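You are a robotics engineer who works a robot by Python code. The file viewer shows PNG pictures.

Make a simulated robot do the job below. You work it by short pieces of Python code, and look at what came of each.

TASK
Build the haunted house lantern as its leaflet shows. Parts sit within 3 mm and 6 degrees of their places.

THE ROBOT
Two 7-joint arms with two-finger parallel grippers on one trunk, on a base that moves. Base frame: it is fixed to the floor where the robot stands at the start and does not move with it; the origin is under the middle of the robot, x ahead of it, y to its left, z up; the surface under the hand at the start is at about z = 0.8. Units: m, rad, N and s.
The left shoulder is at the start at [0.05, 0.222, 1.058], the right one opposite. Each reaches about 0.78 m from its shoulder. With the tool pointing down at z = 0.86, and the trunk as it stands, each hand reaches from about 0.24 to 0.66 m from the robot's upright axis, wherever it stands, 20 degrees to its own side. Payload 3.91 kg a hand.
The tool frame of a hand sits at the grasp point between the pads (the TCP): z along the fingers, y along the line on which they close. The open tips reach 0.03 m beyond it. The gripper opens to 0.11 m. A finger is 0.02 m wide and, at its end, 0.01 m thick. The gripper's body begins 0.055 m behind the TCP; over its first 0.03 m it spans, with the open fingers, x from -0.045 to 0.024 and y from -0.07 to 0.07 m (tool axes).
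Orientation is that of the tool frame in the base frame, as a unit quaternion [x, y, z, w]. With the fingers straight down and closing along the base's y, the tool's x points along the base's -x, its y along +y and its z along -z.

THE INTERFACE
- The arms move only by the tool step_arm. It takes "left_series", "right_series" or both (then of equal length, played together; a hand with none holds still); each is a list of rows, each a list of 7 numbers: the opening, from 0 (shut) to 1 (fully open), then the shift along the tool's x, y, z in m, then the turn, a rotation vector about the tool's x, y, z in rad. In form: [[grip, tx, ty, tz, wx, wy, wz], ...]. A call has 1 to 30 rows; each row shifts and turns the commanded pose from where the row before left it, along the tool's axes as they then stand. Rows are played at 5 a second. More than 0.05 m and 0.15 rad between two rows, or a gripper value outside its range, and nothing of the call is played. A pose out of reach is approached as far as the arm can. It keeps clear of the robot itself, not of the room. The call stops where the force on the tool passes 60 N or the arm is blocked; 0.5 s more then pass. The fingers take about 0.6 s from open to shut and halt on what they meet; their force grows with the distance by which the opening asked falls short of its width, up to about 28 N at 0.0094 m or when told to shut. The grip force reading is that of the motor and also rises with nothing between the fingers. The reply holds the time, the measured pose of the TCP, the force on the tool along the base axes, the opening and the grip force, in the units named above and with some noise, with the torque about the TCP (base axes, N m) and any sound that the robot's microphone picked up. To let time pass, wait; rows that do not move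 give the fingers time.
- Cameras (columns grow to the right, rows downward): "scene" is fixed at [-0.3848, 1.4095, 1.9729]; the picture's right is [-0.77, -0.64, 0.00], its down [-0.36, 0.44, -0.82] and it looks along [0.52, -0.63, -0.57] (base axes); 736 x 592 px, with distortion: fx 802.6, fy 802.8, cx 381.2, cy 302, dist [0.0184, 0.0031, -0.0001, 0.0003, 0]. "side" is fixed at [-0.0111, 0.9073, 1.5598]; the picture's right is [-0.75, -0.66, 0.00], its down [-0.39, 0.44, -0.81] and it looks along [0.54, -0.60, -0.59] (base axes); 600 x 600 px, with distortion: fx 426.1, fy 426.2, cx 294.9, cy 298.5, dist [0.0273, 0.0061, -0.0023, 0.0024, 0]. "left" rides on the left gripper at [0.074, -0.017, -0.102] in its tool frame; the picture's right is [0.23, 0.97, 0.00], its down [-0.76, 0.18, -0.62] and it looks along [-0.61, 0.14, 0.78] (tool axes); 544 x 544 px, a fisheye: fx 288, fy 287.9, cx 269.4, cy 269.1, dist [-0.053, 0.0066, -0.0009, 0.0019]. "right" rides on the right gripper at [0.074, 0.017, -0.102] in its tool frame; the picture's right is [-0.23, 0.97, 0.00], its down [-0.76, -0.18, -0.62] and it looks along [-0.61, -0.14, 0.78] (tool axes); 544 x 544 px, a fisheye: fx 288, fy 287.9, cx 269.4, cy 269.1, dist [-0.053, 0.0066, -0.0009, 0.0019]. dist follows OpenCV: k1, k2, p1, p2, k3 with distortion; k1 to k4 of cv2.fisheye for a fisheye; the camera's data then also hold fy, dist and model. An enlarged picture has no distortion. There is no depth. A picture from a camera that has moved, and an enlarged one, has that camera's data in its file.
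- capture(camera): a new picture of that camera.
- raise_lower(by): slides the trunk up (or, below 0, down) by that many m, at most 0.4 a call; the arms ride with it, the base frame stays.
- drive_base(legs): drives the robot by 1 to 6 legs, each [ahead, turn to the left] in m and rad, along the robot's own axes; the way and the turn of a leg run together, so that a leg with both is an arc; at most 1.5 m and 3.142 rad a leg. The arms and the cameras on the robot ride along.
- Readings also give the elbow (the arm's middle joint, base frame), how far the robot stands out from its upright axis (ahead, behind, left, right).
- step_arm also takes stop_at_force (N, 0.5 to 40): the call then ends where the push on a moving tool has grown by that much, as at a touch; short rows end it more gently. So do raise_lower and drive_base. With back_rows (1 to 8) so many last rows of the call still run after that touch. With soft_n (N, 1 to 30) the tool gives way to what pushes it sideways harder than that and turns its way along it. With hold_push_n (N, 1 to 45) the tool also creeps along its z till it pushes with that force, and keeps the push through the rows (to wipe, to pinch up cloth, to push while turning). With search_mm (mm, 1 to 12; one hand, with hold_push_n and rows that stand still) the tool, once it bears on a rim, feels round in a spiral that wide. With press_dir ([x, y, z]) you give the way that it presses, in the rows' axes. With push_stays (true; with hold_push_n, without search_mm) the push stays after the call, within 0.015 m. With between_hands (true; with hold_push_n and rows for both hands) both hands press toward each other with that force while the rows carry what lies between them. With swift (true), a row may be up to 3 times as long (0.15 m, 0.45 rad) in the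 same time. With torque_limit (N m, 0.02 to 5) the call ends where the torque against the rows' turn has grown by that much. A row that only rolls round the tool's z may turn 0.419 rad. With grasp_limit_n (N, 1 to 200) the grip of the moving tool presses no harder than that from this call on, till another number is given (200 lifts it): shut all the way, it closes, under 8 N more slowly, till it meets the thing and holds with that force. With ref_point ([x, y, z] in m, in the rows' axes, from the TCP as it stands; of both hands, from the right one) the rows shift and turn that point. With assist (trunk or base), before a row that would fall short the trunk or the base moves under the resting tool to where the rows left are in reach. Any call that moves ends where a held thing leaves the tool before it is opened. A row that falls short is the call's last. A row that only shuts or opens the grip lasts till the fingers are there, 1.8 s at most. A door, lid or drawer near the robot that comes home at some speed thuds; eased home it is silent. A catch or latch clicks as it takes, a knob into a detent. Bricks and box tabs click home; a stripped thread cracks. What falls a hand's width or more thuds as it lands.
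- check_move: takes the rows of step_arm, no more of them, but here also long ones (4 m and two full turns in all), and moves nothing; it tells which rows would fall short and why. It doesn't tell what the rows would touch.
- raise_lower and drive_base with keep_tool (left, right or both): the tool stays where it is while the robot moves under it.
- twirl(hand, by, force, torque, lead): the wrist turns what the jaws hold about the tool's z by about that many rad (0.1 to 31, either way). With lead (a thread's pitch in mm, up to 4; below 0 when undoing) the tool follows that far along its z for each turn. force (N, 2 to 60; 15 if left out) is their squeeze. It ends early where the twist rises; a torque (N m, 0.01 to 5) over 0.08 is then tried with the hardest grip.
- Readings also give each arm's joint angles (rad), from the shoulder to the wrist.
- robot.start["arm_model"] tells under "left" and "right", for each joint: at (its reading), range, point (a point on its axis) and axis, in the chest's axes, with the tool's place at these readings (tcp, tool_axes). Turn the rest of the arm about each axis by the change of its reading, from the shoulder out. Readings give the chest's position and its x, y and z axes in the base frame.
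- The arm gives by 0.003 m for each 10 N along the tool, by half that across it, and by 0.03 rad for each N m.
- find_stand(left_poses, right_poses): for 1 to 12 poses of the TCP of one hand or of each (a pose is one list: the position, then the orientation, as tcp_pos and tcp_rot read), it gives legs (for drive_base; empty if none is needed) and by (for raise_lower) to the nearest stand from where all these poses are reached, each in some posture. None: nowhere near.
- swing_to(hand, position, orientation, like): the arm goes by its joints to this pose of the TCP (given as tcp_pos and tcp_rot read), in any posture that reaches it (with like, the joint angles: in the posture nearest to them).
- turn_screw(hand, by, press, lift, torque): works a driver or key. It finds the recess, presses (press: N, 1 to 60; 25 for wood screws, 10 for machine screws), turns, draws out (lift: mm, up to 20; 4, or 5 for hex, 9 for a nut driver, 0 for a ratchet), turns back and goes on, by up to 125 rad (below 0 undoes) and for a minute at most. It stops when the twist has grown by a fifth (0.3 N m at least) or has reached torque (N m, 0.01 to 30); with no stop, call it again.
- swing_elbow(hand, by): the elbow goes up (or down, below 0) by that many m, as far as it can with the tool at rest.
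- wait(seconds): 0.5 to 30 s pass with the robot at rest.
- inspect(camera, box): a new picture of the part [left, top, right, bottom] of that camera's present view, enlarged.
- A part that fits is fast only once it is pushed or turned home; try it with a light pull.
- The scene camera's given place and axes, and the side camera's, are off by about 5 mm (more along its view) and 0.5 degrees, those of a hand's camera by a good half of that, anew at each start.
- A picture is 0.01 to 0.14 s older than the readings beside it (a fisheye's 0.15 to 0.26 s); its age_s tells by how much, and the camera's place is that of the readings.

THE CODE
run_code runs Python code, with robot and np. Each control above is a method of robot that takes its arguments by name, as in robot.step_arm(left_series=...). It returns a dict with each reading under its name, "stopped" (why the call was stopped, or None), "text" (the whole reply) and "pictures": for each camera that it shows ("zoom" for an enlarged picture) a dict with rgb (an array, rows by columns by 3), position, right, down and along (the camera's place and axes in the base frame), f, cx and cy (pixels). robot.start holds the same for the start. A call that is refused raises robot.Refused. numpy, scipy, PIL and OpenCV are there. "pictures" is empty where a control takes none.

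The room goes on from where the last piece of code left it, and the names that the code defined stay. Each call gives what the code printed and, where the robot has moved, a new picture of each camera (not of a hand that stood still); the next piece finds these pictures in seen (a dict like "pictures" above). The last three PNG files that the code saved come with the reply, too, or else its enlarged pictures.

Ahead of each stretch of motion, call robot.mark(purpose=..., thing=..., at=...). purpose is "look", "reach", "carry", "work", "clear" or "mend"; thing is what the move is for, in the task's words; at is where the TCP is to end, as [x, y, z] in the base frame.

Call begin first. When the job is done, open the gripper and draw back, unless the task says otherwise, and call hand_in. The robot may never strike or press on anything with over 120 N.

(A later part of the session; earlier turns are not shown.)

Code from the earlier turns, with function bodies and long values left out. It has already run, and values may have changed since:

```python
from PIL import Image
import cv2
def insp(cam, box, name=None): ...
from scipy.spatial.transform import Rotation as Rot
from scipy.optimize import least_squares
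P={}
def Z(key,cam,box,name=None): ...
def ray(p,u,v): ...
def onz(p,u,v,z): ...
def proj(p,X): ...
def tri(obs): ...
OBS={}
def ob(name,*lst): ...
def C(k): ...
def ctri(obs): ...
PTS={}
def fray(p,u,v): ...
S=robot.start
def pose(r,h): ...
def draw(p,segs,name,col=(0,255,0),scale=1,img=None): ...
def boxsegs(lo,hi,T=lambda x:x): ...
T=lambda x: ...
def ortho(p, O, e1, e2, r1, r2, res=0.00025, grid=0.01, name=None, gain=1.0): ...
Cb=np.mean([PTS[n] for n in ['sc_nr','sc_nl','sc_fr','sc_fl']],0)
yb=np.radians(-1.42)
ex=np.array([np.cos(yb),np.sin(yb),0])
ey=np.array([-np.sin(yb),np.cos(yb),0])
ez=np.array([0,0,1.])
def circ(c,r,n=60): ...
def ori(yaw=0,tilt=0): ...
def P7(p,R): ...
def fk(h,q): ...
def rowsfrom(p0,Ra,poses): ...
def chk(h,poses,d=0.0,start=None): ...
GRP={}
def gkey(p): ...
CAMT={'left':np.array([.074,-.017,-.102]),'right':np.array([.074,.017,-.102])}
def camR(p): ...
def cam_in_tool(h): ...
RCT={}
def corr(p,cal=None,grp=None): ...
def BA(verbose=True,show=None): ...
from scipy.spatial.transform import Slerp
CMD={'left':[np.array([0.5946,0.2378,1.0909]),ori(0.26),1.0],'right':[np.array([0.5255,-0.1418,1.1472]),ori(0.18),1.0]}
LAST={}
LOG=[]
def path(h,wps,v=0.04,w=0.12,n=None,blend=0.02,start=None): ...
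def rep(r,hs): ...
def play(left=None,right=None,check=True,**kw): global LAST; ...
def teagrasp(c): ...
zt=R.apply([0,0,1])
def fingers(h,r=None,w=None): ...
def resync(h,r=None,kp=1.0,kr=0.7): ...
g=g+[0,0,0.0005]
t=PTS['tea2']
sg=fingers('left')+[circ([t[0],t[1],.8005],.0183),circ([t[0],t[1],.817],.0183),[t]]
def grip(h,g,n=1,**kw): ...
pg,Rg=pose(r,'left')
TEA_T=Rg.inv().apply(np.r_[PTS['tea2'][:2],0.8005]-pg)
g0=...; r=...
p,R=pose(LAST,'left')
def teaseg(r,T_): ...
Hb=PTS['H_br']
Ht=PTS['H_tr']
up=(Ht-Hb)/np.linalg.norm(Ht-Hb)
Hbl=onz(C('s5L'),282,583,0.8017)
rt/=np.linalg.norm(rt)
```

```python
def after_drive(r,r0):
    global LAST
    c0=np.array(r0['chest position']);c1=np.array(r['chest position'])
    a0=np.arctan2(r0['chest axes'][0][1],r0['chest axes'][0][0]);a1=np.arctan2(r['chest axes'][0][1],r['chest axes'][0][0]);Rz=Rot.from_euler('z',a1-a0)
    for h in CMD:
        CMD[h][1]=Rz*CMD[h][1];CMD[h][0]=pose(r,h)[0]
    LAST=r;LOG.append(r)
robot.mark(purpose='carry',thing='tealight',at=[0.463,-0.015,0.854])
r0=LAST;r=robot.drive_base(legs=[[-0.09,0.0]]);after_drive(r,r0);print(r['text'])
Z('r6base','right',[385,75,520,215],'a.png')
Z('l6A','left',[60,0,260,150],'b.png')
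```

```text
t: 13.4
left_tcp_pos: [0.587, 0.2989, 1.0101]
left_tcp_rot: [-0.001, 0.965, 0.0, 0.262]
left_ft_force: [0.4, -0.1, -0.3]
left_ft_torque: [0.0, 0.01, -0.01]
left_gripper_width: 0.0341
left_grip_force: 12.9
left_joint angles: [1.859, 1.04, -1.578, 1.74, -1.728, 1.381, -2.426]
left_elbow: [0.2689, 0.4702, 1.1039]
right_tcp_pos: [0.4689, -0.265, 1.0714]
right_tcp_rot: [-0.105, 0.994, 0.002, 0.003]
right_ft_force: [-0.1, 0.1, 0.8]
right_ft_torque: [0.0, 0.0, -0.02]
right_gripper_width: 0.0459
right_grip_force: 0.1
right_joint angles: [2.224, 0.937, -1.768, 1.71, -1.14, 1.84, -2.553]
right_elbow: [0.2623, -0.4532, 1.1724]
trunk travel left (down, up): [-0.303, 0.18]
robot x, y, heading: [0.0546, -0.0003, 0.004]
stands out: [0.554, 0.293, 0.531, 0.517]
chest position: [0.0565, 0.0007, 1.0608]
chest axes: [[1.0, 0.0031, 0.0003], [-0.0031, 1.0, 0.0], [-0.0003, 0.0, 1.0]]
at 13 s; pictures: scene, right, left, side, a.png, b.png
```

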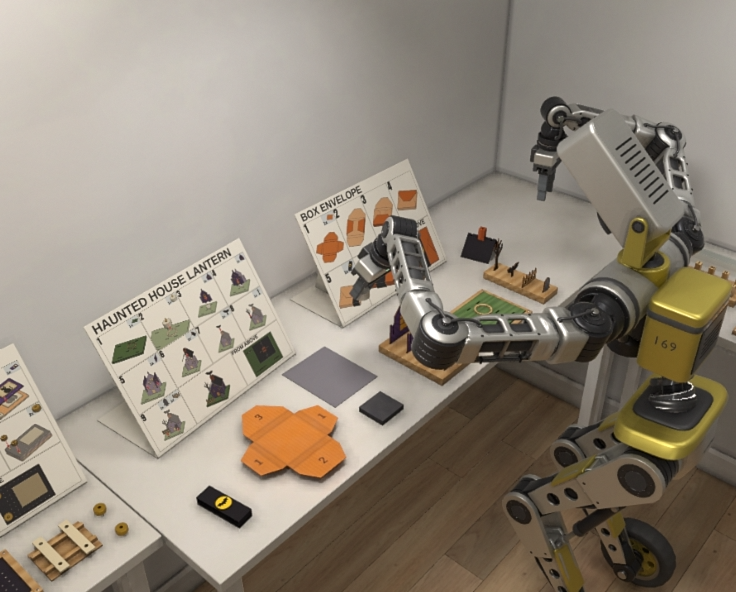

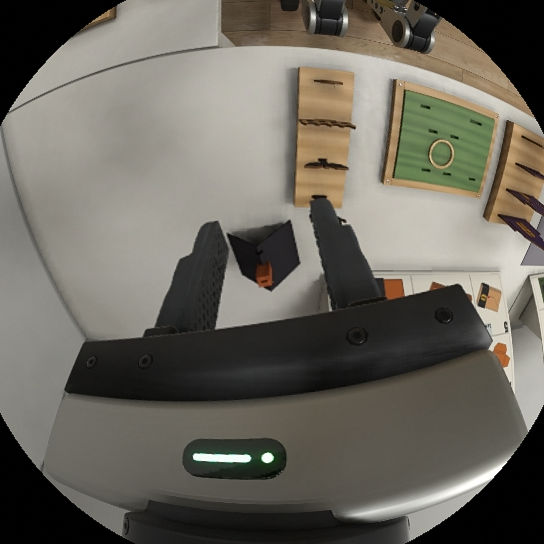

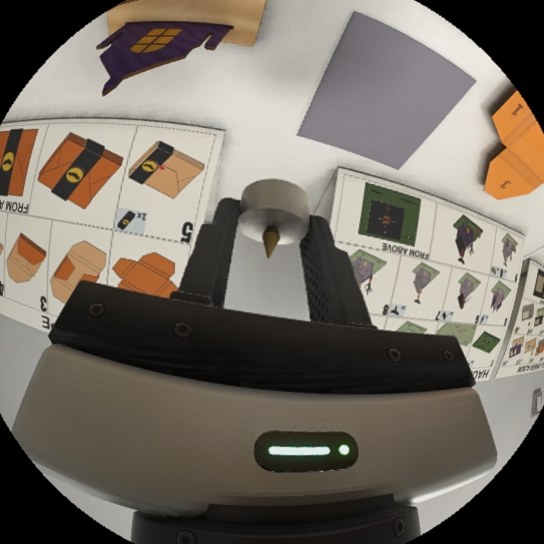

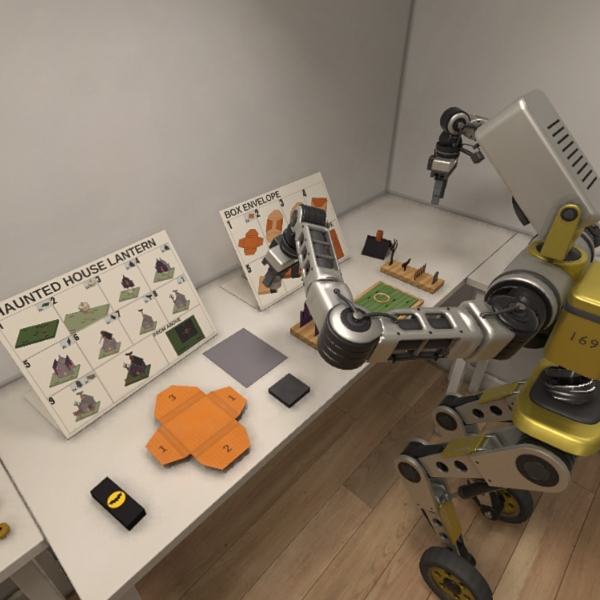

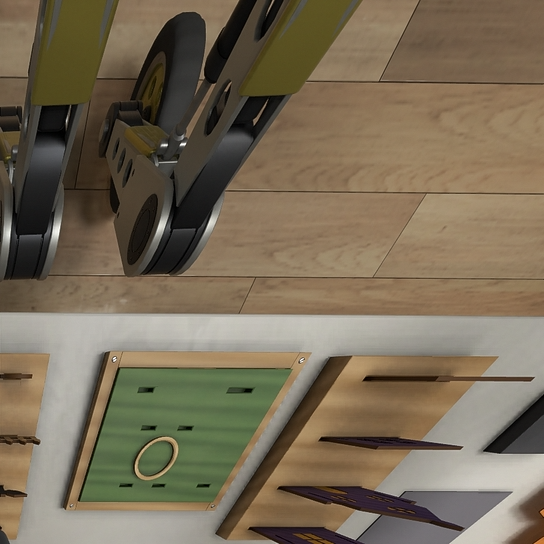

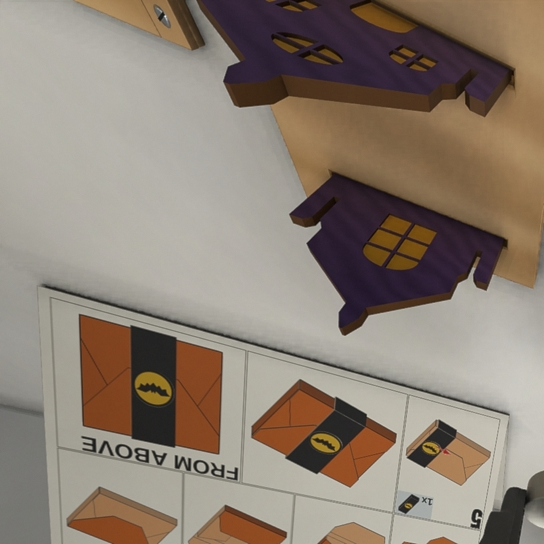

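```python
Z('s6base','scene',[440,278,540,358]);Z('d6base','side',[345,268,430,340]);Z('r6base2','right',[385,78,500,200])
def autoscrew(k,n,add=True,R=0.0048):
    p=C(k);X=PTS[n];uv=proj(p,X)[0];H,W=p['rgb'].shape[:2]
    if not(8<uv[0]<W-8 and 8<uv[1]<H-8) or (X-p['position'])@p['along']<0: return None
    c=X.copy()
    for it in range(3):
        im=ortho(p,c,[1,0,0],[0,1,0],(-R,R),(-R,R),0.0001,grid=0).astype(float)
        s=(im[...,0]-im[...,2])/(im.sum(2)/3+10);yy,xx=np.mgrid[:im.shape[0],:im.shape[1]];a=xx*1e-4-R;b=R-yy*1e-4;rr=np.hypot(a,b)
        bg=np.median(s[(rr>0.0036)&(rr<0.0046)]);m=(s<bg*0.55)&(rr<0.0040)
        if bg<0.25 or m.sum()<600: return None
        c=c+[a[m].mean(),b[m].mean(),0]
    area=m.sum()*1e-2
    if not 12<area<30: return None
    uv2=proj(p,c)[0]
    if add: OBS[n]=[o for o in OBS[n] if o[0]!=k]+[(k,uv2[0],uv2[1])]
    return np.round((c-X)*1000,2),round(area,1)
SC=['sc_nr','sc_nl','sc_fr','sc_fl']
for k in ['s6base','d6base','r6base2','r0base','l0base','r1base','r2base']:
    print(k,[autoscrew(k,n) for n in SC])
ob('finB',('l6A',344.5,332));ob('E_bl',('l6A',509,415))
BA(show=SC+['finB'])
def plate():
    global Cb,ex,ey,yb
    Cb=np.mean([PTS[n] for n in SC],0);vy=PTS['sc_nl']-PTS['sc_nr']+PTS['sc_fl']-PTS['sc_fr'];vx=PTS['sc_fl']-PTS['sc_nl']+PTS['sc_fr']-PTS['sc_nr']
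    yb=(np.arctan2(-vy[0],vy[1])+np.arctan2(vx[1],vx[0]))/2;ex=np.array([np.cos(yb),np.sin(yb),0]);ey=np.array([-np.sin(yb),np.cos(yb),0]);print('plate',Cb,np.degrees(yb))
plate()
PZ=0.0035;PO=np.zeros(2)
def PL(a,b,c=0): return Cb+ex*(a+PO[0])+ey*(b+PO[1])+ez*(PZ+c)
SLOTS={'b1':(.045,.006,.0145),'b2':(.045,-.034,.0145),'f1':(-.015,.006,.0145),'f2':(-.015,-.034,.0145),'tree':(.045,.061,.0145),'fence':(-.048,.044,.0245),'tomb':(-.048,-.052,.0145)}
def rect(a,b,la,lb,c=0): return np.array([PL(a+i*la/2,b+j*lb/2,c) for i,j in[(-1,-1),(1,-1),(1,1),(-1,1),(-1,-1)]])
def platesegs(ring=True): return [rect(0,0,.13,.17)]+[rect(a,b,.005,l+.0016) for a,b,l in SLOTS.values()]+([circ(PL(.015,-.014,.004),.023)] if ring else [])
def odraw(k,O,e1,e2,r1,r2,res,segs,name=None,gain=1.3,col=(255,0,255),grid=0):
    p=C(k);im=ortho(p,O,e1,e2,r1,r2,res,grid=grid,gain=gain);n=np.cross(e1,e2);o=p['position']
    for s in segs:
        s=np.array(s);d=s-o;X=o+d*(((O-o)@n)/(d@n))[:,None]-O;uv=np.stack([(X@e1-r1[0])/res,(r2[1]-X@e2)/res],1)
        if len(uv)==1: cv2.circle(im,tuple(np.round(uv[0]*16).astype(int)),32,col,1,cv2.LINE_AA,4)
        else: cv2.polylines(im,[np.round(uv*16).astype(np.int32)],False,col,1,cv2.LINE_AA,4)
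    if name: Image.fromarray(im).save(name)
    return im
for k,n in [('r6base2','a.png'),('l0base2','b.png'),('s6base','c.png')]:
    odraw(k,PL(0,0),-ey,ex,(-.095,.095),(-.075,.075),0.0002,platesegs(),n)
```

```text
s6base [(array([-0.11,  0.65,  0.  ]), np.float64(14.2)), None, (array([-0.18,  0.7 ,  0.  ]), np.float64(13.4)), None]
d6base [(array([-0.06,  0.8 ,  0.  ]), np.float64(12.1)), None, None, None]
r6base2 [(array([ 0.22, -1.08,  0.  ]), np.float64(12.0)), None, None, None]
r0base [(array([-0.15, -0.12,  0.  ]), np.float64(12.4)), (array([-0.03, -0.02,  0.  ]), np.float64(12.3)), (array([-0.26, -0.22,  0.  ]), np.float64(12.5)), (array([-0.03, -0.07,  0.  ]), np.float64(12.6))]
l0base [(array([-0.  , -0.04,  0.  ]), np.float64(13.8)), (array([-0.06, -0.11,  0.  ]), np.float64(12.6)), None, None]
r1base [None, (array([-0.02,  0.05,  0.  ]), np.float64(12.1)), None, None]
r2base [None, (array([-0.1 , -0.29,  0.  ]), np.float64(12.2)), None, None]
sc_nr [ 0.3817 -0.0959  0.8126] [1.2 1.2 0.7] [0.1 0.2 0.  0.3 0.2 0.2 0.1 0.1 0.1]
sc_nl [0.3863 0.0871 0.8126] [1.2 1.2 0.7] [0.2 0.4 0.1 0.1 0.1 0.1 0.2]
sc_fr [ 0.5247 -0.0995  0.8126] [1.2 1.3 0.7] [0.2 0.3 0.  0.1 0.1 0.2 0.2]
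sc_fl [0.5293 0.0834 0.8126] [1.2 1.3 0.7] [0.4 0.3 0.3 0.3 0.1 0. ]
finB [0.5587 0.1918 0.9402] [1.1 1.2 0.7] [0.4 0.3 0.2 1.  0.1]
E_tr [ 0.8395 -0.1762  1.0661] [5.3 6.7 3.5] [1.2 1.2]
E_bl [0.7023 0.2456 0.8048] [1.3 1.3 0.9] [0.5 1.7 0.2 0.4 0. ]
scene [-1.29 -2.4  -4.3 ] [ 0.21  0.04 -0.02] sd [2.  1.9 2.3]
side [3.03 4.51 3.03] [ 0.12 -0.09 -0.05] sd [1.5 1.4 1.7]
left [-0.88 -0.05  0.24] [0.1  0.08 0.23] sd [1.2 0.9 0.8]
right [-0.27  0.76 -0.66] [ 0.41 -0.06  0.08] sd [1.3 1.1 1. ]
('right', np.float64(0.3033), np.float64(-0.1262), np.float64(1.2475)) [ 0.3 -0.1 -0.2  0.6  0.6  0.2]
('right', np.float64(0.3933), np.float64(-0.2645), np.float64(1.1706)) [-0.1  0.2  0.1  1.   0.4 -0.1]
('right', np.float64(0.4521), np.float64(-0.1254), np.float64(1.2467)) [-0.5 -0.1  0.3 -0.5  0.9  0.3]
('right', np.float64(0.4835), np.float64(-0.2642), np.float64(1.1698)) [ 0.3 -0.1 -0.2 -0.8 -0.5 -0.7]
plate [ 0.4555 -0.0062  0.8126] -1.4550401436506284
at 13 s; pictures: a.png, b.png, c.png
```

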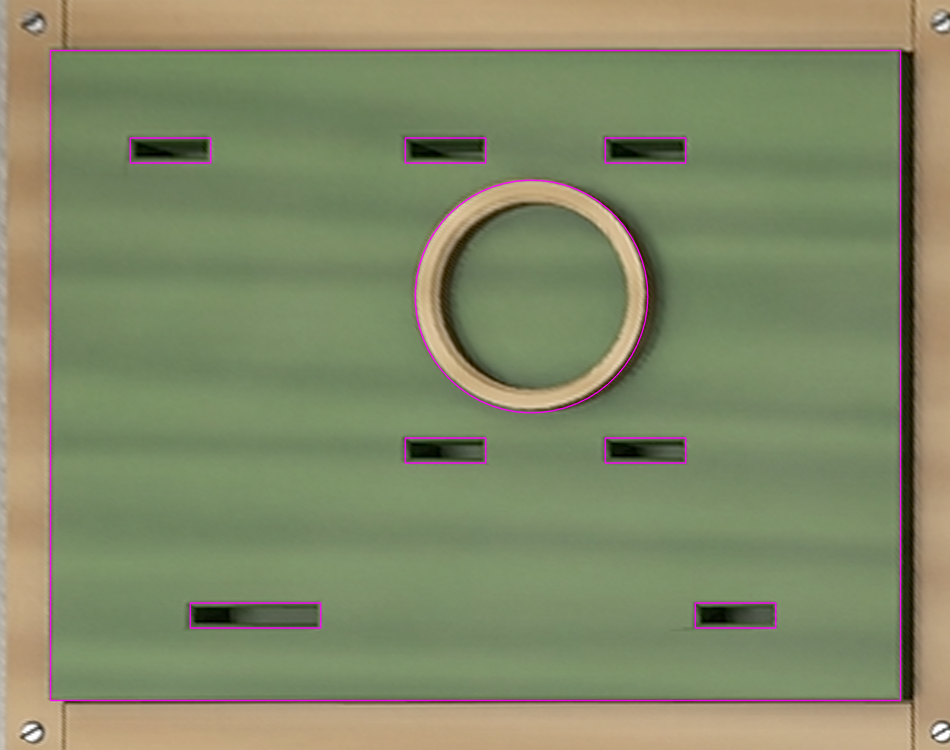

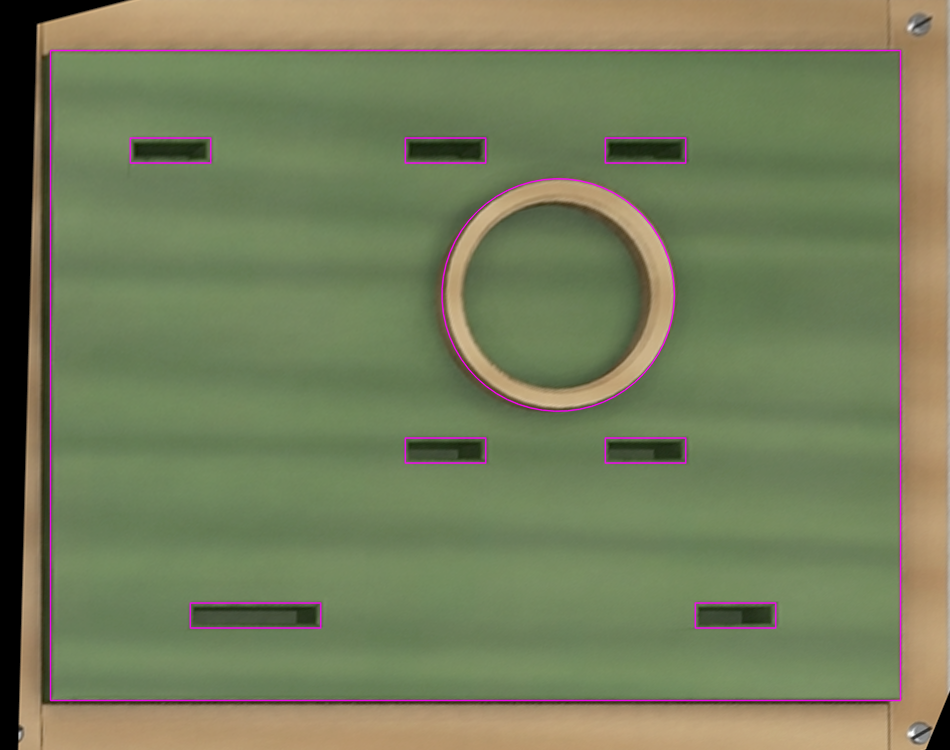

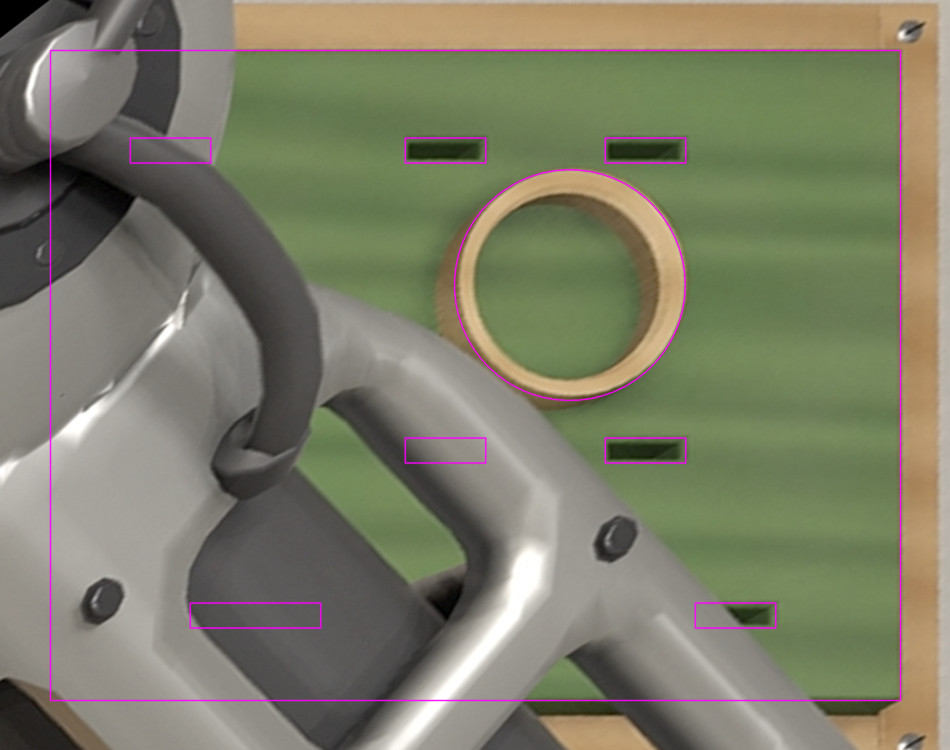

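```python
TEA_T=np.array([0.0116,0,0.0353])
ring=PL(.015,-.014);R=ori(-35,30);gp=ring-R.apply(TEA_T);print(ring,gp)
robot.mark(purpose='carry',thing='tealight',at=list(gp))
r=play(path('left',[([0.49,0.06,1.005],ori(-30,30)),(gp+[0,0,.07],R),(gp+[0,0,.016],R)],v=0.04,blend=0.025))
Z('l7','left',[190,90,360,270]);Z('r7','right',[400,100,490,190])
sg,c=teaseg(r,TEA_T);print((c-ring)*1000)
draw(C('l7'),sg+platesegs(),'a.png',scale=1.5);draw(C('r7'),sg+platesegs(),'b.png',scale=1.5);
```

```text
[ 0.4702 -0.0206  0.8161] [ 0.4639 -0.0163  0.8525]
left t 17.0 pos [ 0.4655 -0.0133  0.8651] err mm [ 1.6  3.  -3.4] rot mrad [-2.9 -5.6  3. ] F [-0.7, -0.5, 0.6] T [0.0, 0.0, -0.04] w 0.0341 gf 13.0 q [1.614, 0.419, -1.73, 2.058, -2.089, 1.182, -1.983] chest z 1.062
["left joints allow a turn about the tool's z of: [1.745, -5.76]"]
[ 1.7801  2.8765 12.6955]
at 17 s; pictures: scene, left, side, a.png, b.png
```

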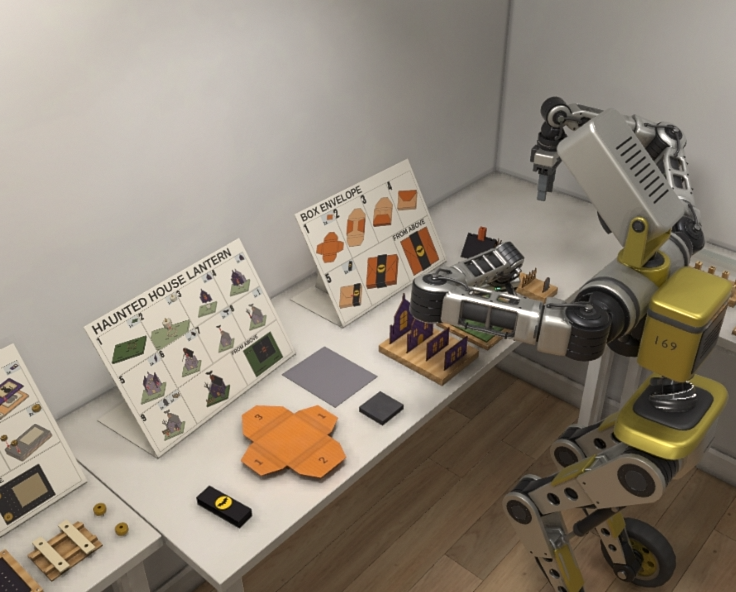

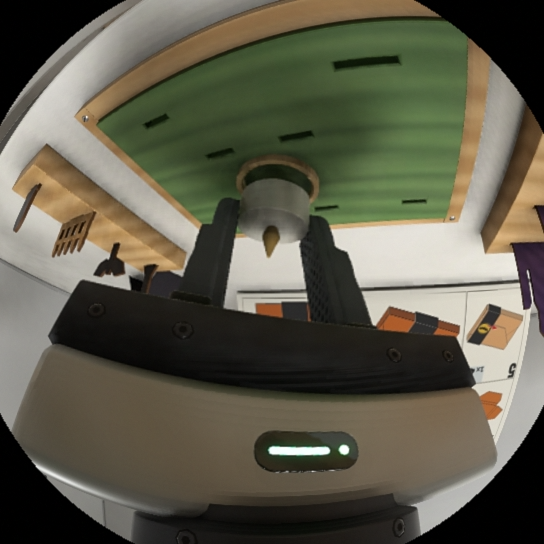

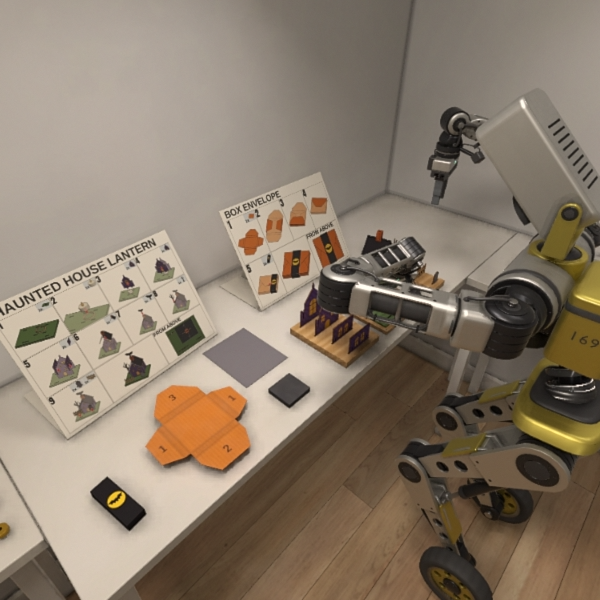

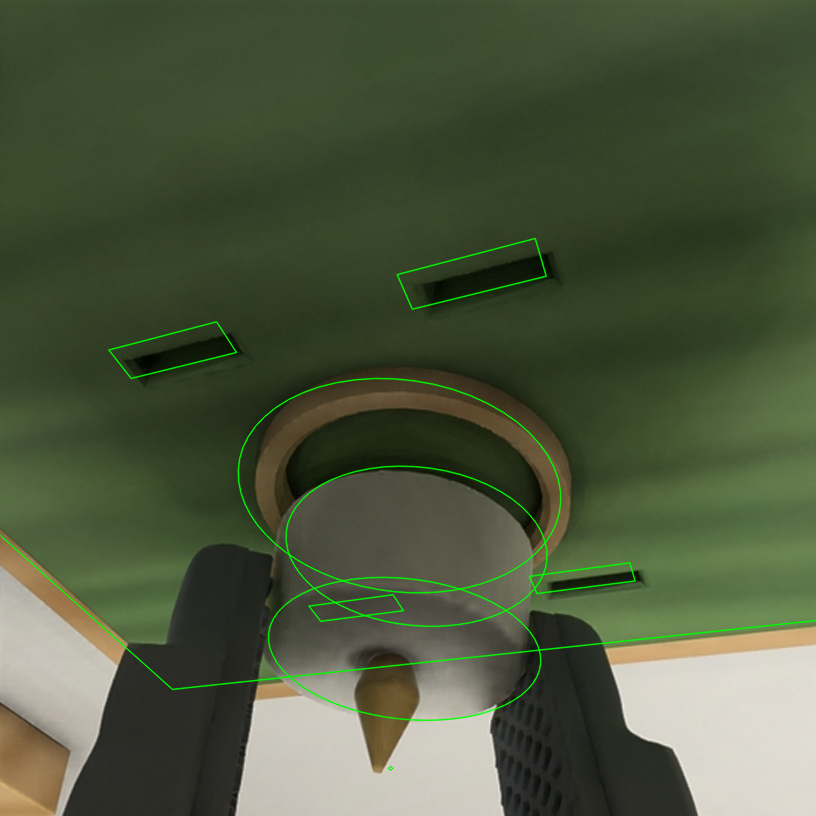

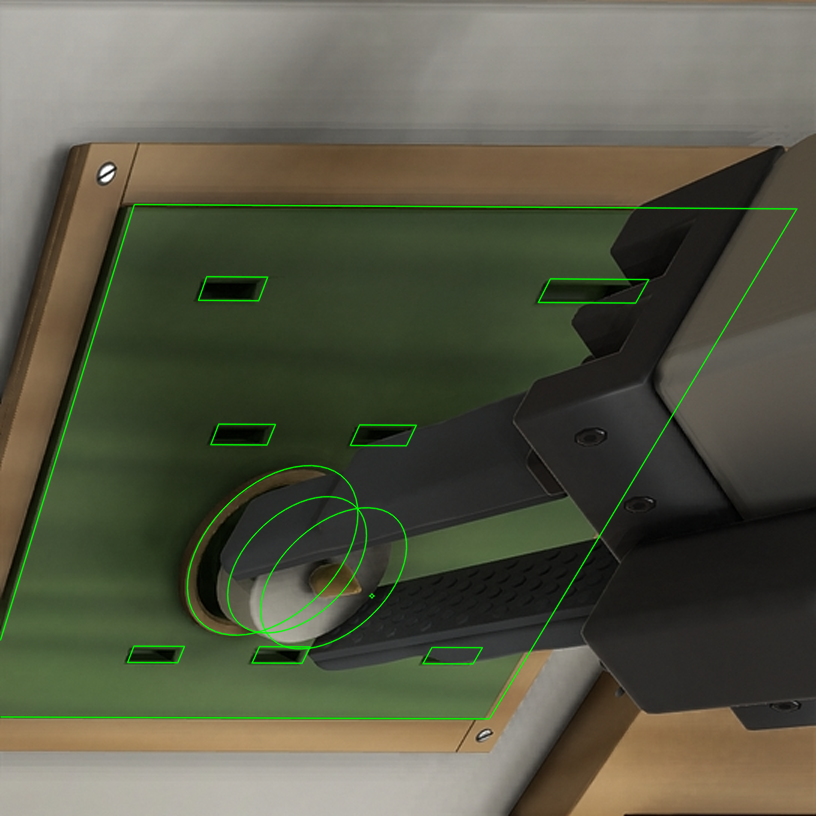

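```python
for r_ in [S]+LOG:
    for h in ['left','right']:
        if h in r_['pictures']:
            p=r_['pictures'][h];t,R_=pose(r_,h)
            print(h,r_['t'],np.round(R_.inv().apply(p['position']-t)*1000,1),np.round(Rot.from_matrix(R_.as_matrix().T@camR(p)@RCT[h].T).as_rotvec()*1000,1))
for k in ['l2tea','l4tea','l5tea','l7']: print(k,P[k]['position'],P[k]['age_s'])
print(LAST['pictures'].keys())
```

```text
left 0.0 [  74.7  -17.3 -102. ] [0. 0. 0.]
right 0.0 [ 74.7  18.  -99.6] [0. 0. 0.]
l2tea [0.6723 0.3013 0.9518] 0.258
l4tea [0.6305 0.3203 0.889 ] 0.259
l5tea [0.5622 0.2824 1.0607] 0.241
l7 [0.3609 0.0365 0.9172] 0.246
dict_keys([])
at 17 s; pictures: none, as the robot has not moved
```

```python
def near_log(k):
    p=P[k];h=p['cam'];best=None
    for r_ in [S]+LOG:
        t,R_=pose(r_,h);d=np.linalg.norm(R_.inv().apply(p['position']-t)-CAMT[h])
        if d<0.008: print(k,r_['t'],np.round(R_.inv().apply(p['position']-t)*1000,1),np.round(Rot.from_matrix(R_.as_matrix().T@camR(p)@RCT[h].T).as_rotvec()*1000,1))
for k in ['l2tea','l3tea','l4tea','l5tea','l6A','l7','r2base','r6base','r7']: near_log(k)
print(P['r6base']['position'],P['r7']['position'],seen['left']['position'])
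```

```text
l2tea 4.3 [  73.6  -17.8 -102.7] [ 1.2  1.1 -0.5]
l3tea 6.0 [  73.9  -18.1 -102. ] [-1.5 -2.2 -0.8]
l4tea 8.4 [  71.9  -18.2 -101.8] [-1.5  2.3  0.4]
l4tea 9.9 [  72.   -18.5 -101.9] [-1.5  2.3  0.4]
l5tea 12.1 [  73.   -17.1 -102.6] [-1.3  2.4  0.6]
l6A 13.4 [  74.2  -17.7 -101.5] [-1.3  3.5 -0.5]
l7 17.0 [  72.3  -18.8 -102.7] [-2.6  0.2 -0.3]
r2base 4.3 [ 73.7  17.9 -99.6] [-3.6  3.1  1.2]
r2base 6.0 [ 73.8  18.  -99.5] [-3.6  3.1  1.2]
r2base 8.4 [ 73.7  17.9 -99.5] [-3.6  3.1  1.2]
r2base 9.9 [ 73.8  18.  -99.5] [-3.6  3.1  1.2]
r2base 12.1 [ 73.8  18.  -99.5] [-3.6  3.1  1.2]
r6base 13.4 [ 73.2  16.6 -99.6] [-0.8  2.4  0.3]
r6base 17.0 [ 73.2  16.6 -99.7] [-0.6  0.4  0.3]
r7 13.4 [ 73.4  16.7 -99.5] [-0.8  2.9  0.1]
r7 17.0 [ 73.4  16.6 -99.6] [-0.6  0.9  0.1]
[ 0.3933 -0.2645  1.1706] [ 0.3931 -0.2645  1.1705] [0.3609 0.0365 0.9172]
at 17 s; pictures: none, as the robot has not moved
```

```python
def around(key,h,X,half=45,name=None):
    p=dict(robot.capture(camera=h)['pictures'][h]);uv=fproj(p,X)
    W=p['rgb'].shape[1];H=p['rgb'].shape[0]
    b=[max(0,uv[0]-half),max(0,uv[1]-half),min(W,uv[0]+half),min(H,uv[1]+half)]
    return Z(key,h,[int(round(v)) for v in b],name)
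def fproj(p,X):
    w=np.array(X)-p['position'];x,y,z=w@p['right'],w@p['down'],w@p['along'];k=p['dist']
    if p.get('model')=='fisheye':
        rr=np.hypot(x,y);th=np.arctan2(rr,z);td=th*(1+k[0]*th**2+k[1]*th**4+k[2]*th**6+k[3]*th**8);return np.array([p['cx']+p['f']*td*x/rr,p['cy']+p['f']*td*y/rr])
    return np.array([p['cx']+p['f']*x/z,p['cy']+p['f']*y/z])
def fixcam(obs,sp=0.001,sr=0.002):
    g=gkey(P[obs[0][0]])
    def f(x):
        r=[x/[sp,sp,sp,sr,sr,sr]]
        for k,X,u,v in obs:
            o,d=ray(corr(P[k],grp={g:x}),u,v);w=X-o;r.append((w-d*(w@d))/0.0002)
        return np.concatenate(r)
    s=least_squares(f,np.zeros(6),x_scale=.001);GRP[g]=s.x
    print('fix',np.round(s.x*1000,1),'res mm',np.round(np.linalg.norm(s.fun[6:].reshape(-1,3),axis=1)*.2,2))
around('l7a','left',PTS['sc_nr'],25);around('l7b','left',PTS['sc_fl'],25)
ims=[draw(C(k),[[PTS[n]]],None) for k,n in [('l7a','sc_nr'),('l7b','sc_fl')]]
Image.fromarray(np.hstack(ims)).save('a.png')
odraw('l7',PL(0,0),-ey,ex,(-.025,.05),(-.025,.055),0.0001,platesegs(),'b.png',gain=1.8,grid=0.01);
```

```text
at 17 s; pictures: a.png, b.png
```

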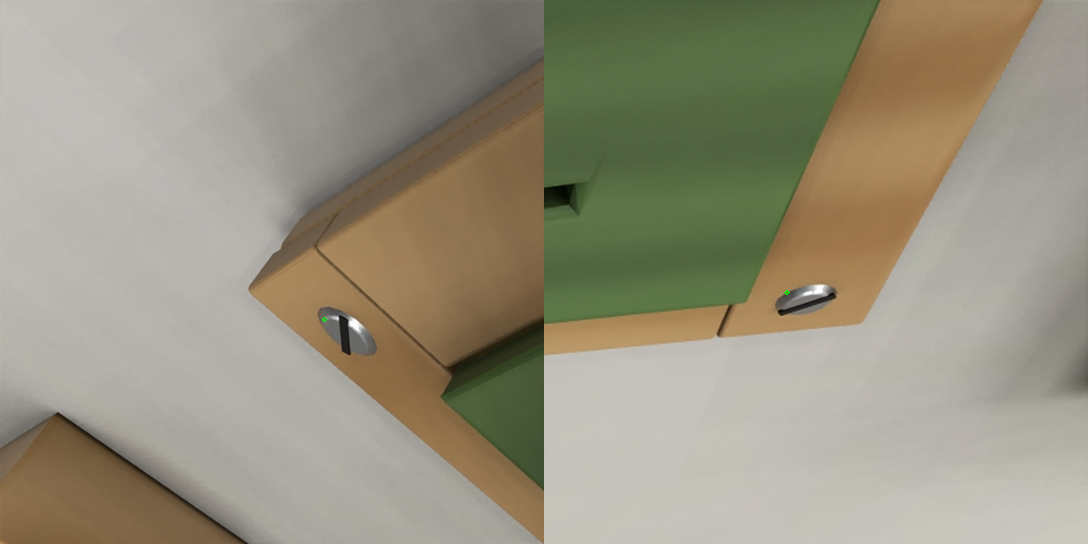

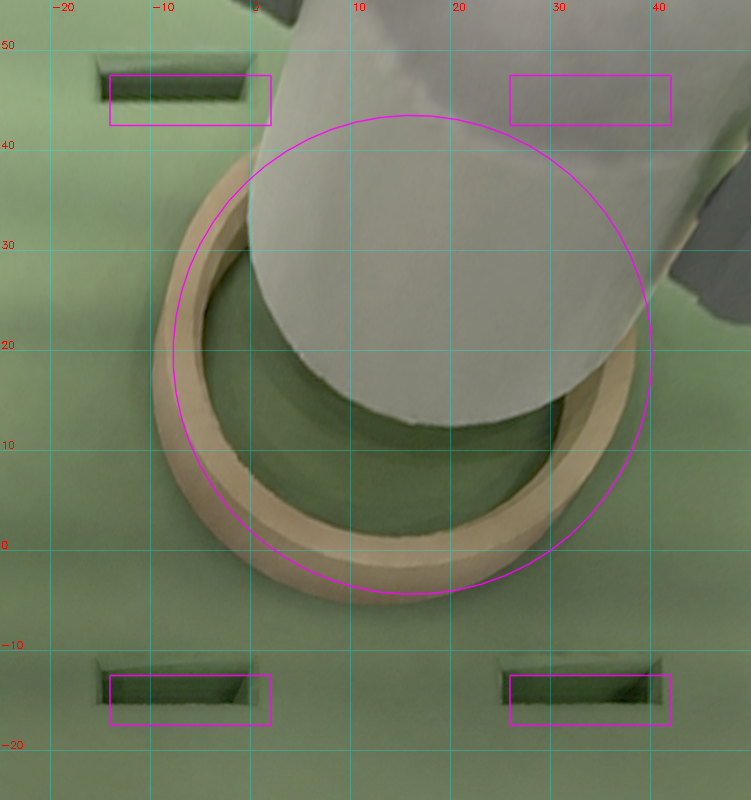

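```python
def opick(k,u,v,z=0): return tuple(proj(C(k),PL(v/1000,-u/1000,z))[0])
o7=[('l7a',PTS['sc_nr'],347,331),('l7b',PTS['sc_fl'],262,300),('l7a',PL(-.065,-.085),442,398),('l7b',PL(.065,.085),203,302),
    ('l7',PL(-.0125,.01405))+opick('l7',-15.4,-10.4),('l7',PL(-.0125,-.04205))+opick('l7',41.2,-10.4),('l7',PL(.0475,.01405))+opick('l7',-15.5,49.7)]
fixcam(o7)
GRP[gkey(P['r7'])]=GRP[gkey(P['r6base2'])]
X,e=ctri([('l7',378/1.5,771/1.5),('r7',360/1.5,591/1.5)]);print((X-ring)*1000,e)
c=X-[0,0,.033];sg=[circ(c,.0183),circ(c+[0,0,.0165],.0183),[X]]
draw(C('l7'),sg+platesegs(),'a.png',scale=1.5);draw(C('r7'),sg+platesegs(),'b.png',scale=1.5);
```

```text
fix [-1.5 -1.5 -0.5  0.2 -0.1 -1.4] res mm [0.16 0.18 0.14 0.12 0.22 0.23 0.07]
[ 0.4737 -0.1995 45.6769] [0.2353 0.2353]
at 17 s; pictures: a.png, b.png
```

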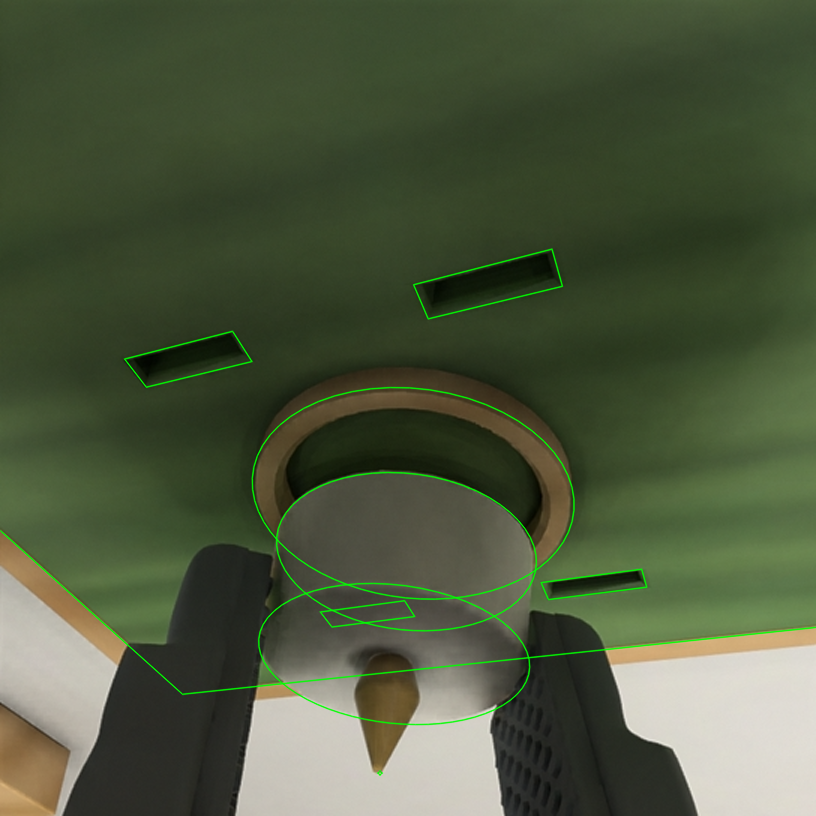

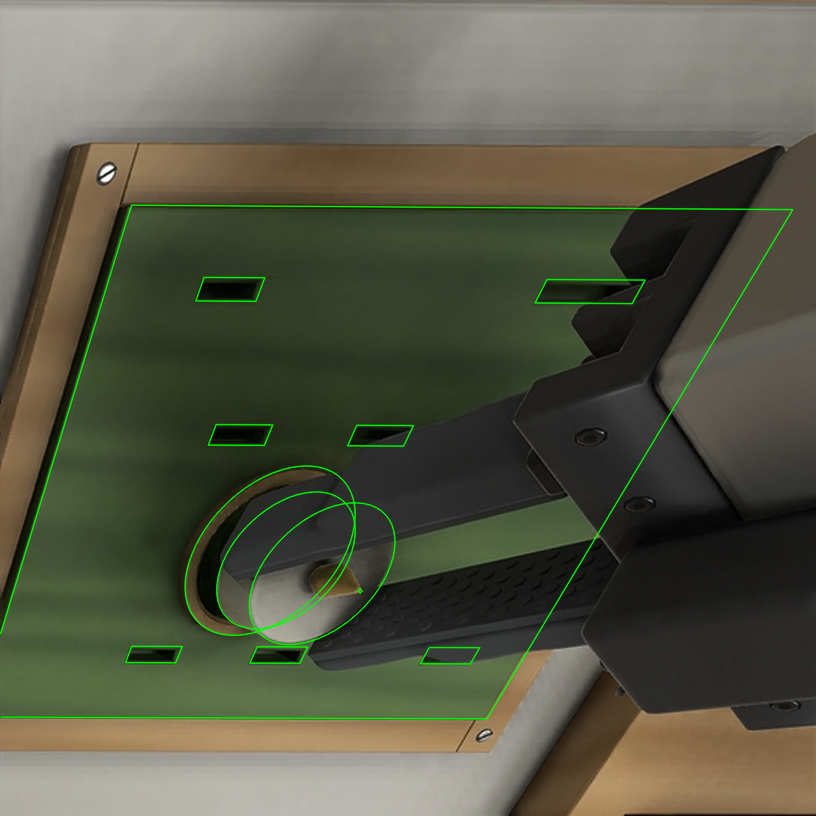

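```python
def shift(h,d,n,R=None,g=None):
    p,R_,g_=CMD[h];Rn=R or R_;sl=Slerp([0,1],Rot.concatenate([R_,Rn]))
    return [(p+np.array(d)*(i+1)/n,sl((i+1)/n),g_ if g is None else g) for i in range(n)]
p0,R_,g_=CMD['left'];b=p0+[-.0005,.0002,0]
Lp=[(b+[0,0,-z],R_,g_) for z in [.004,.008,.0105,.012,.0132,.014]]
r=play(Lp,stop_at_force=3)
Z('r8','right',[400,100,490,190],'b.png');Z('l8','left',[205,130,345,270],'a.png')
GRP[gkey(P['r8'])]=GRP[gkey(P['r6base2'])]
```

```text
left t 18.5 pos [ 0.4642 -0.0152  0.856 ] err mm [0.8 0.9 1.5] rot mrad [-2.9 -5.6  3. ] F [-0.2, -0.5, -0.1] T [0.0, 0.02, 0.02] w 0.0341 gf 13.0 q [1.593, 0.414, -1.745, 2.058, -2.122, 1.173, -1.969] chest z 1.062
STOPPED stopped in row 5 (left hand): the force on the tool changed by as much as was asked; the commanded pose now lies on the row's line, as far along as the tool got
["left joints allow a turn about the tool's z of: [1.92, -5.76]", "stopped in row 5 (left hand): the force on the tool changed by as much as was asked; the commanded pose now lies on the row's line, as far along as the tool got"]
at 19 s; pictures: scene, left, side, b.png, a.png
```

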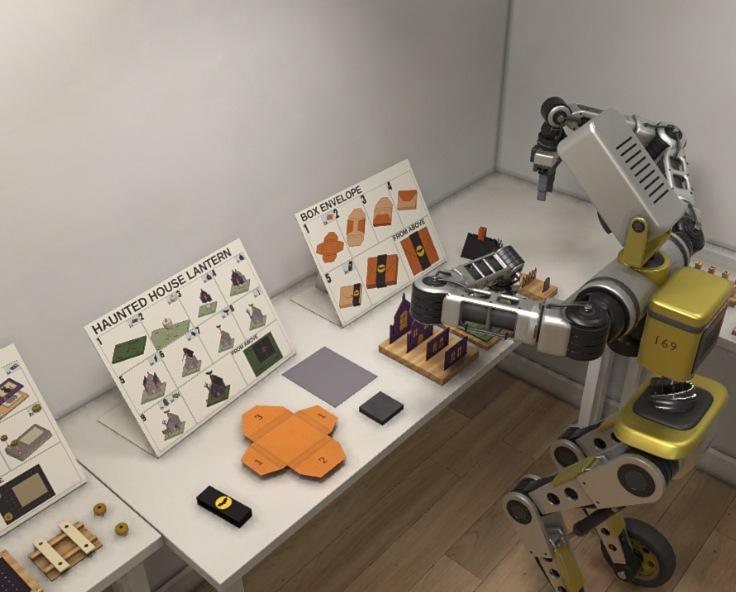

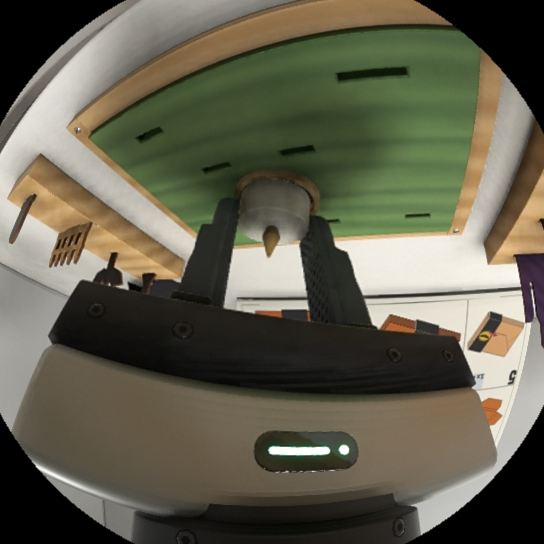

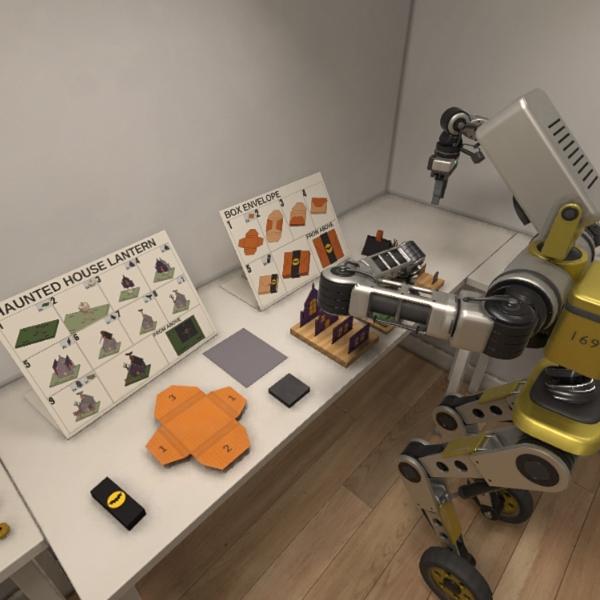

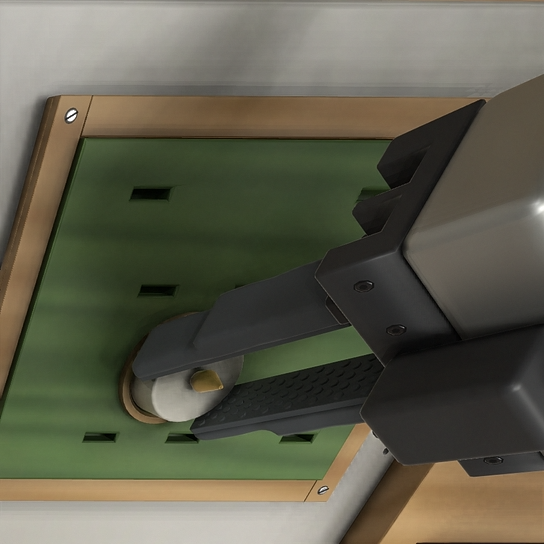

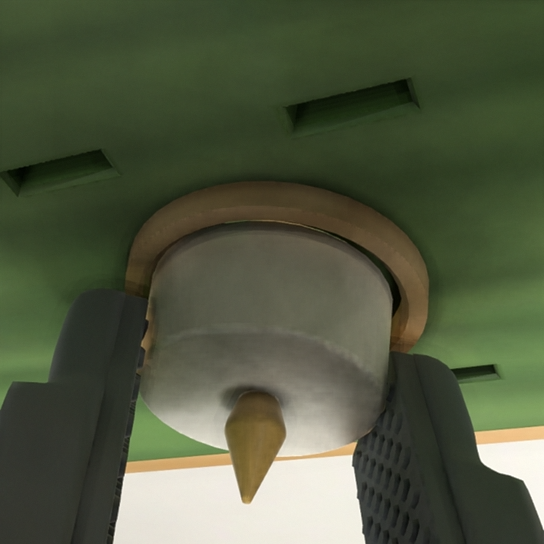

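```python
def SLC(s,i,j): a,b,l=SLOTS[s];return PL(a+i*.0025,b+j*(l+.0016)/2)
fixcam([('l8',SLC('f1',-1,1),410,77.5),('l8',SLC('f1',1,1),421,107),('l8',SLC('f1',1,-1),294,138),('l8',SLC('f2',-1,1),104,148.5),('l8',SLC('f2',1,1),122,175),('l8',SLC('f2',1,-1),17,197),('l8',SLC('b1',-1,1),496,363),('l8',SLC('b1',1,1),502,378)])
X,e=ctri([('l8',247,502),('r8',222.5,387.5)]);print((X-ring)*1000,e)
c=X-[0,0,.033];sg=[circ(c,.0183),circ(c+[0,0,.0165],.0183),[X]]
draw(C('l8'),sg+platesegs(),'a.png',scale=1.5);draw(C('r8'),sg+platesegs(),'b.png',scale=1.5);
```

```text
fix [-0.8 -1.4  0.6  0.6 -0.6  0. ] res mm [0.21 0.28 0.33 0.25 0.11 0.35 0.12 0.16]
[ 0.285  -0.8675 35.6861] [0.2046 0.2046]
at 19 s; pictures: a.png, b.png
```

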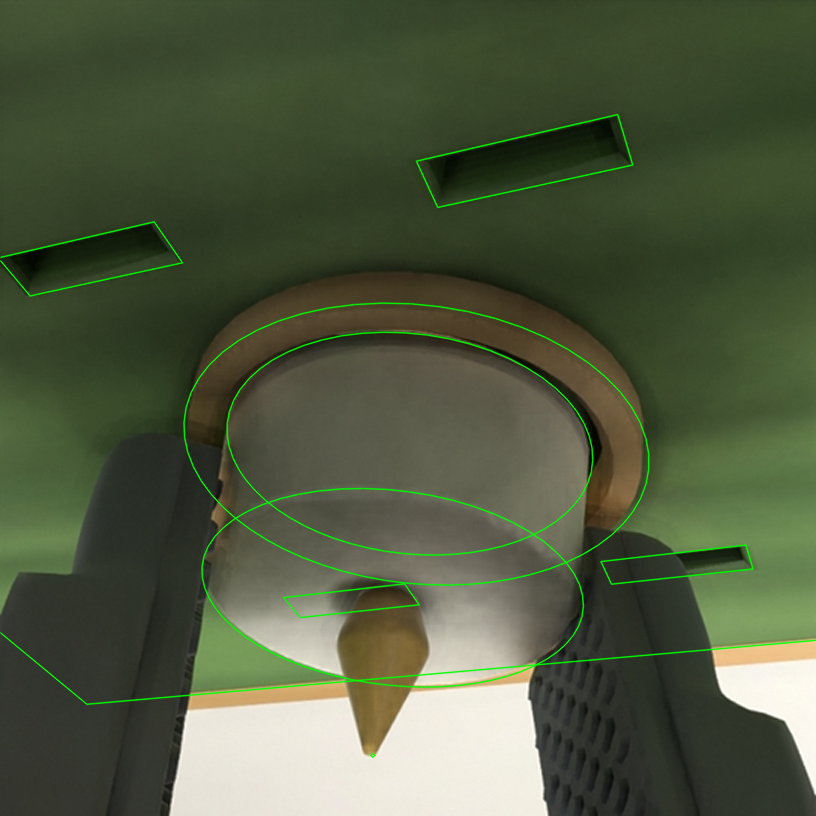

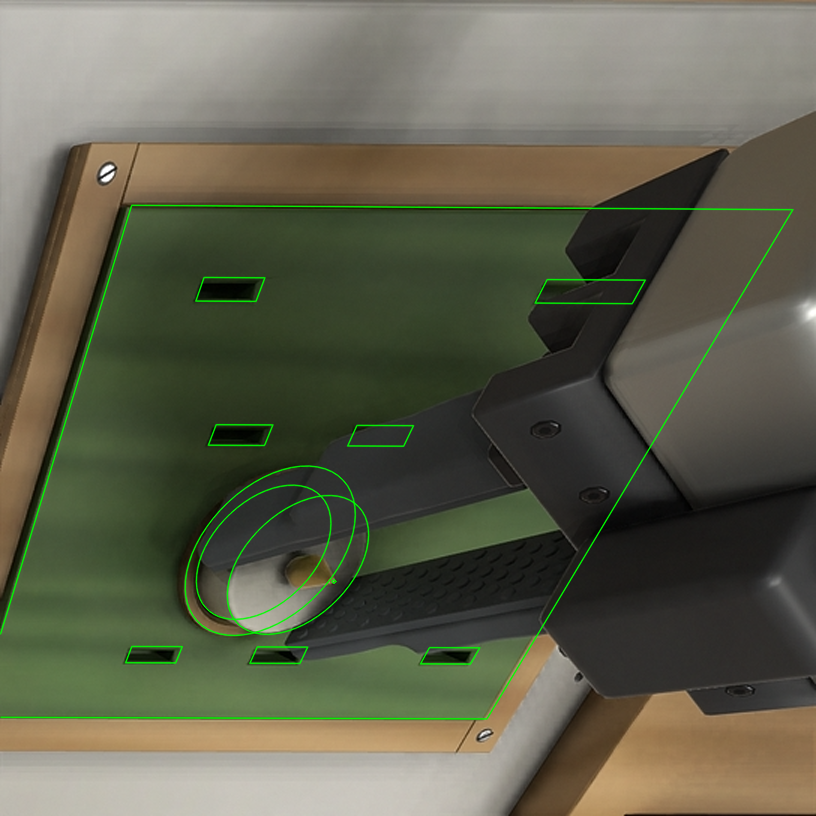

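```python
CMD['left'][1]=ori(-35,30)
p0,R_,g_=CMD['left'];b=p0+[-.0001,.0009,0]
Lp=[(b+[0,0,-z],R_,g_) for z in [.0,.0012,.0024,.0033,.004]]
r=play(Lp,stop_at_force=5)
Z('r9','right',[400,100,490,190]);Z('l9','left',[205,130,345,270],'a.png')
GRP[gkey(P['r9'])]=GRP[gkey(P['r6base2'])]
c=ring;sg=[circ(c+[0,0,.0165],.0183),[c+[0,0,.033]]];draw(C('r9'),sg+platesegs(),'b.png',scale=1.5);
```

```text
left t 19.7 pos [ 0.4649 -0.0149  0.8545] err mm [ 0.8 -0.6  2.5] rot mrad [-4.2 -9.8  2.7] F [0.0, 0.4, 3.8] T [0.0, 0.04, 0.0] w 0.0341 gf 12.7 q [1.588, 0.415, -1.749, 2.054, -2.129, 1.168, -1.97] chest z 1.0621
["left joints allow a turn about the tool's z of: [1.92, -5.76]"]
at 20 s; pictures: scene, side, a.png, b.png
```

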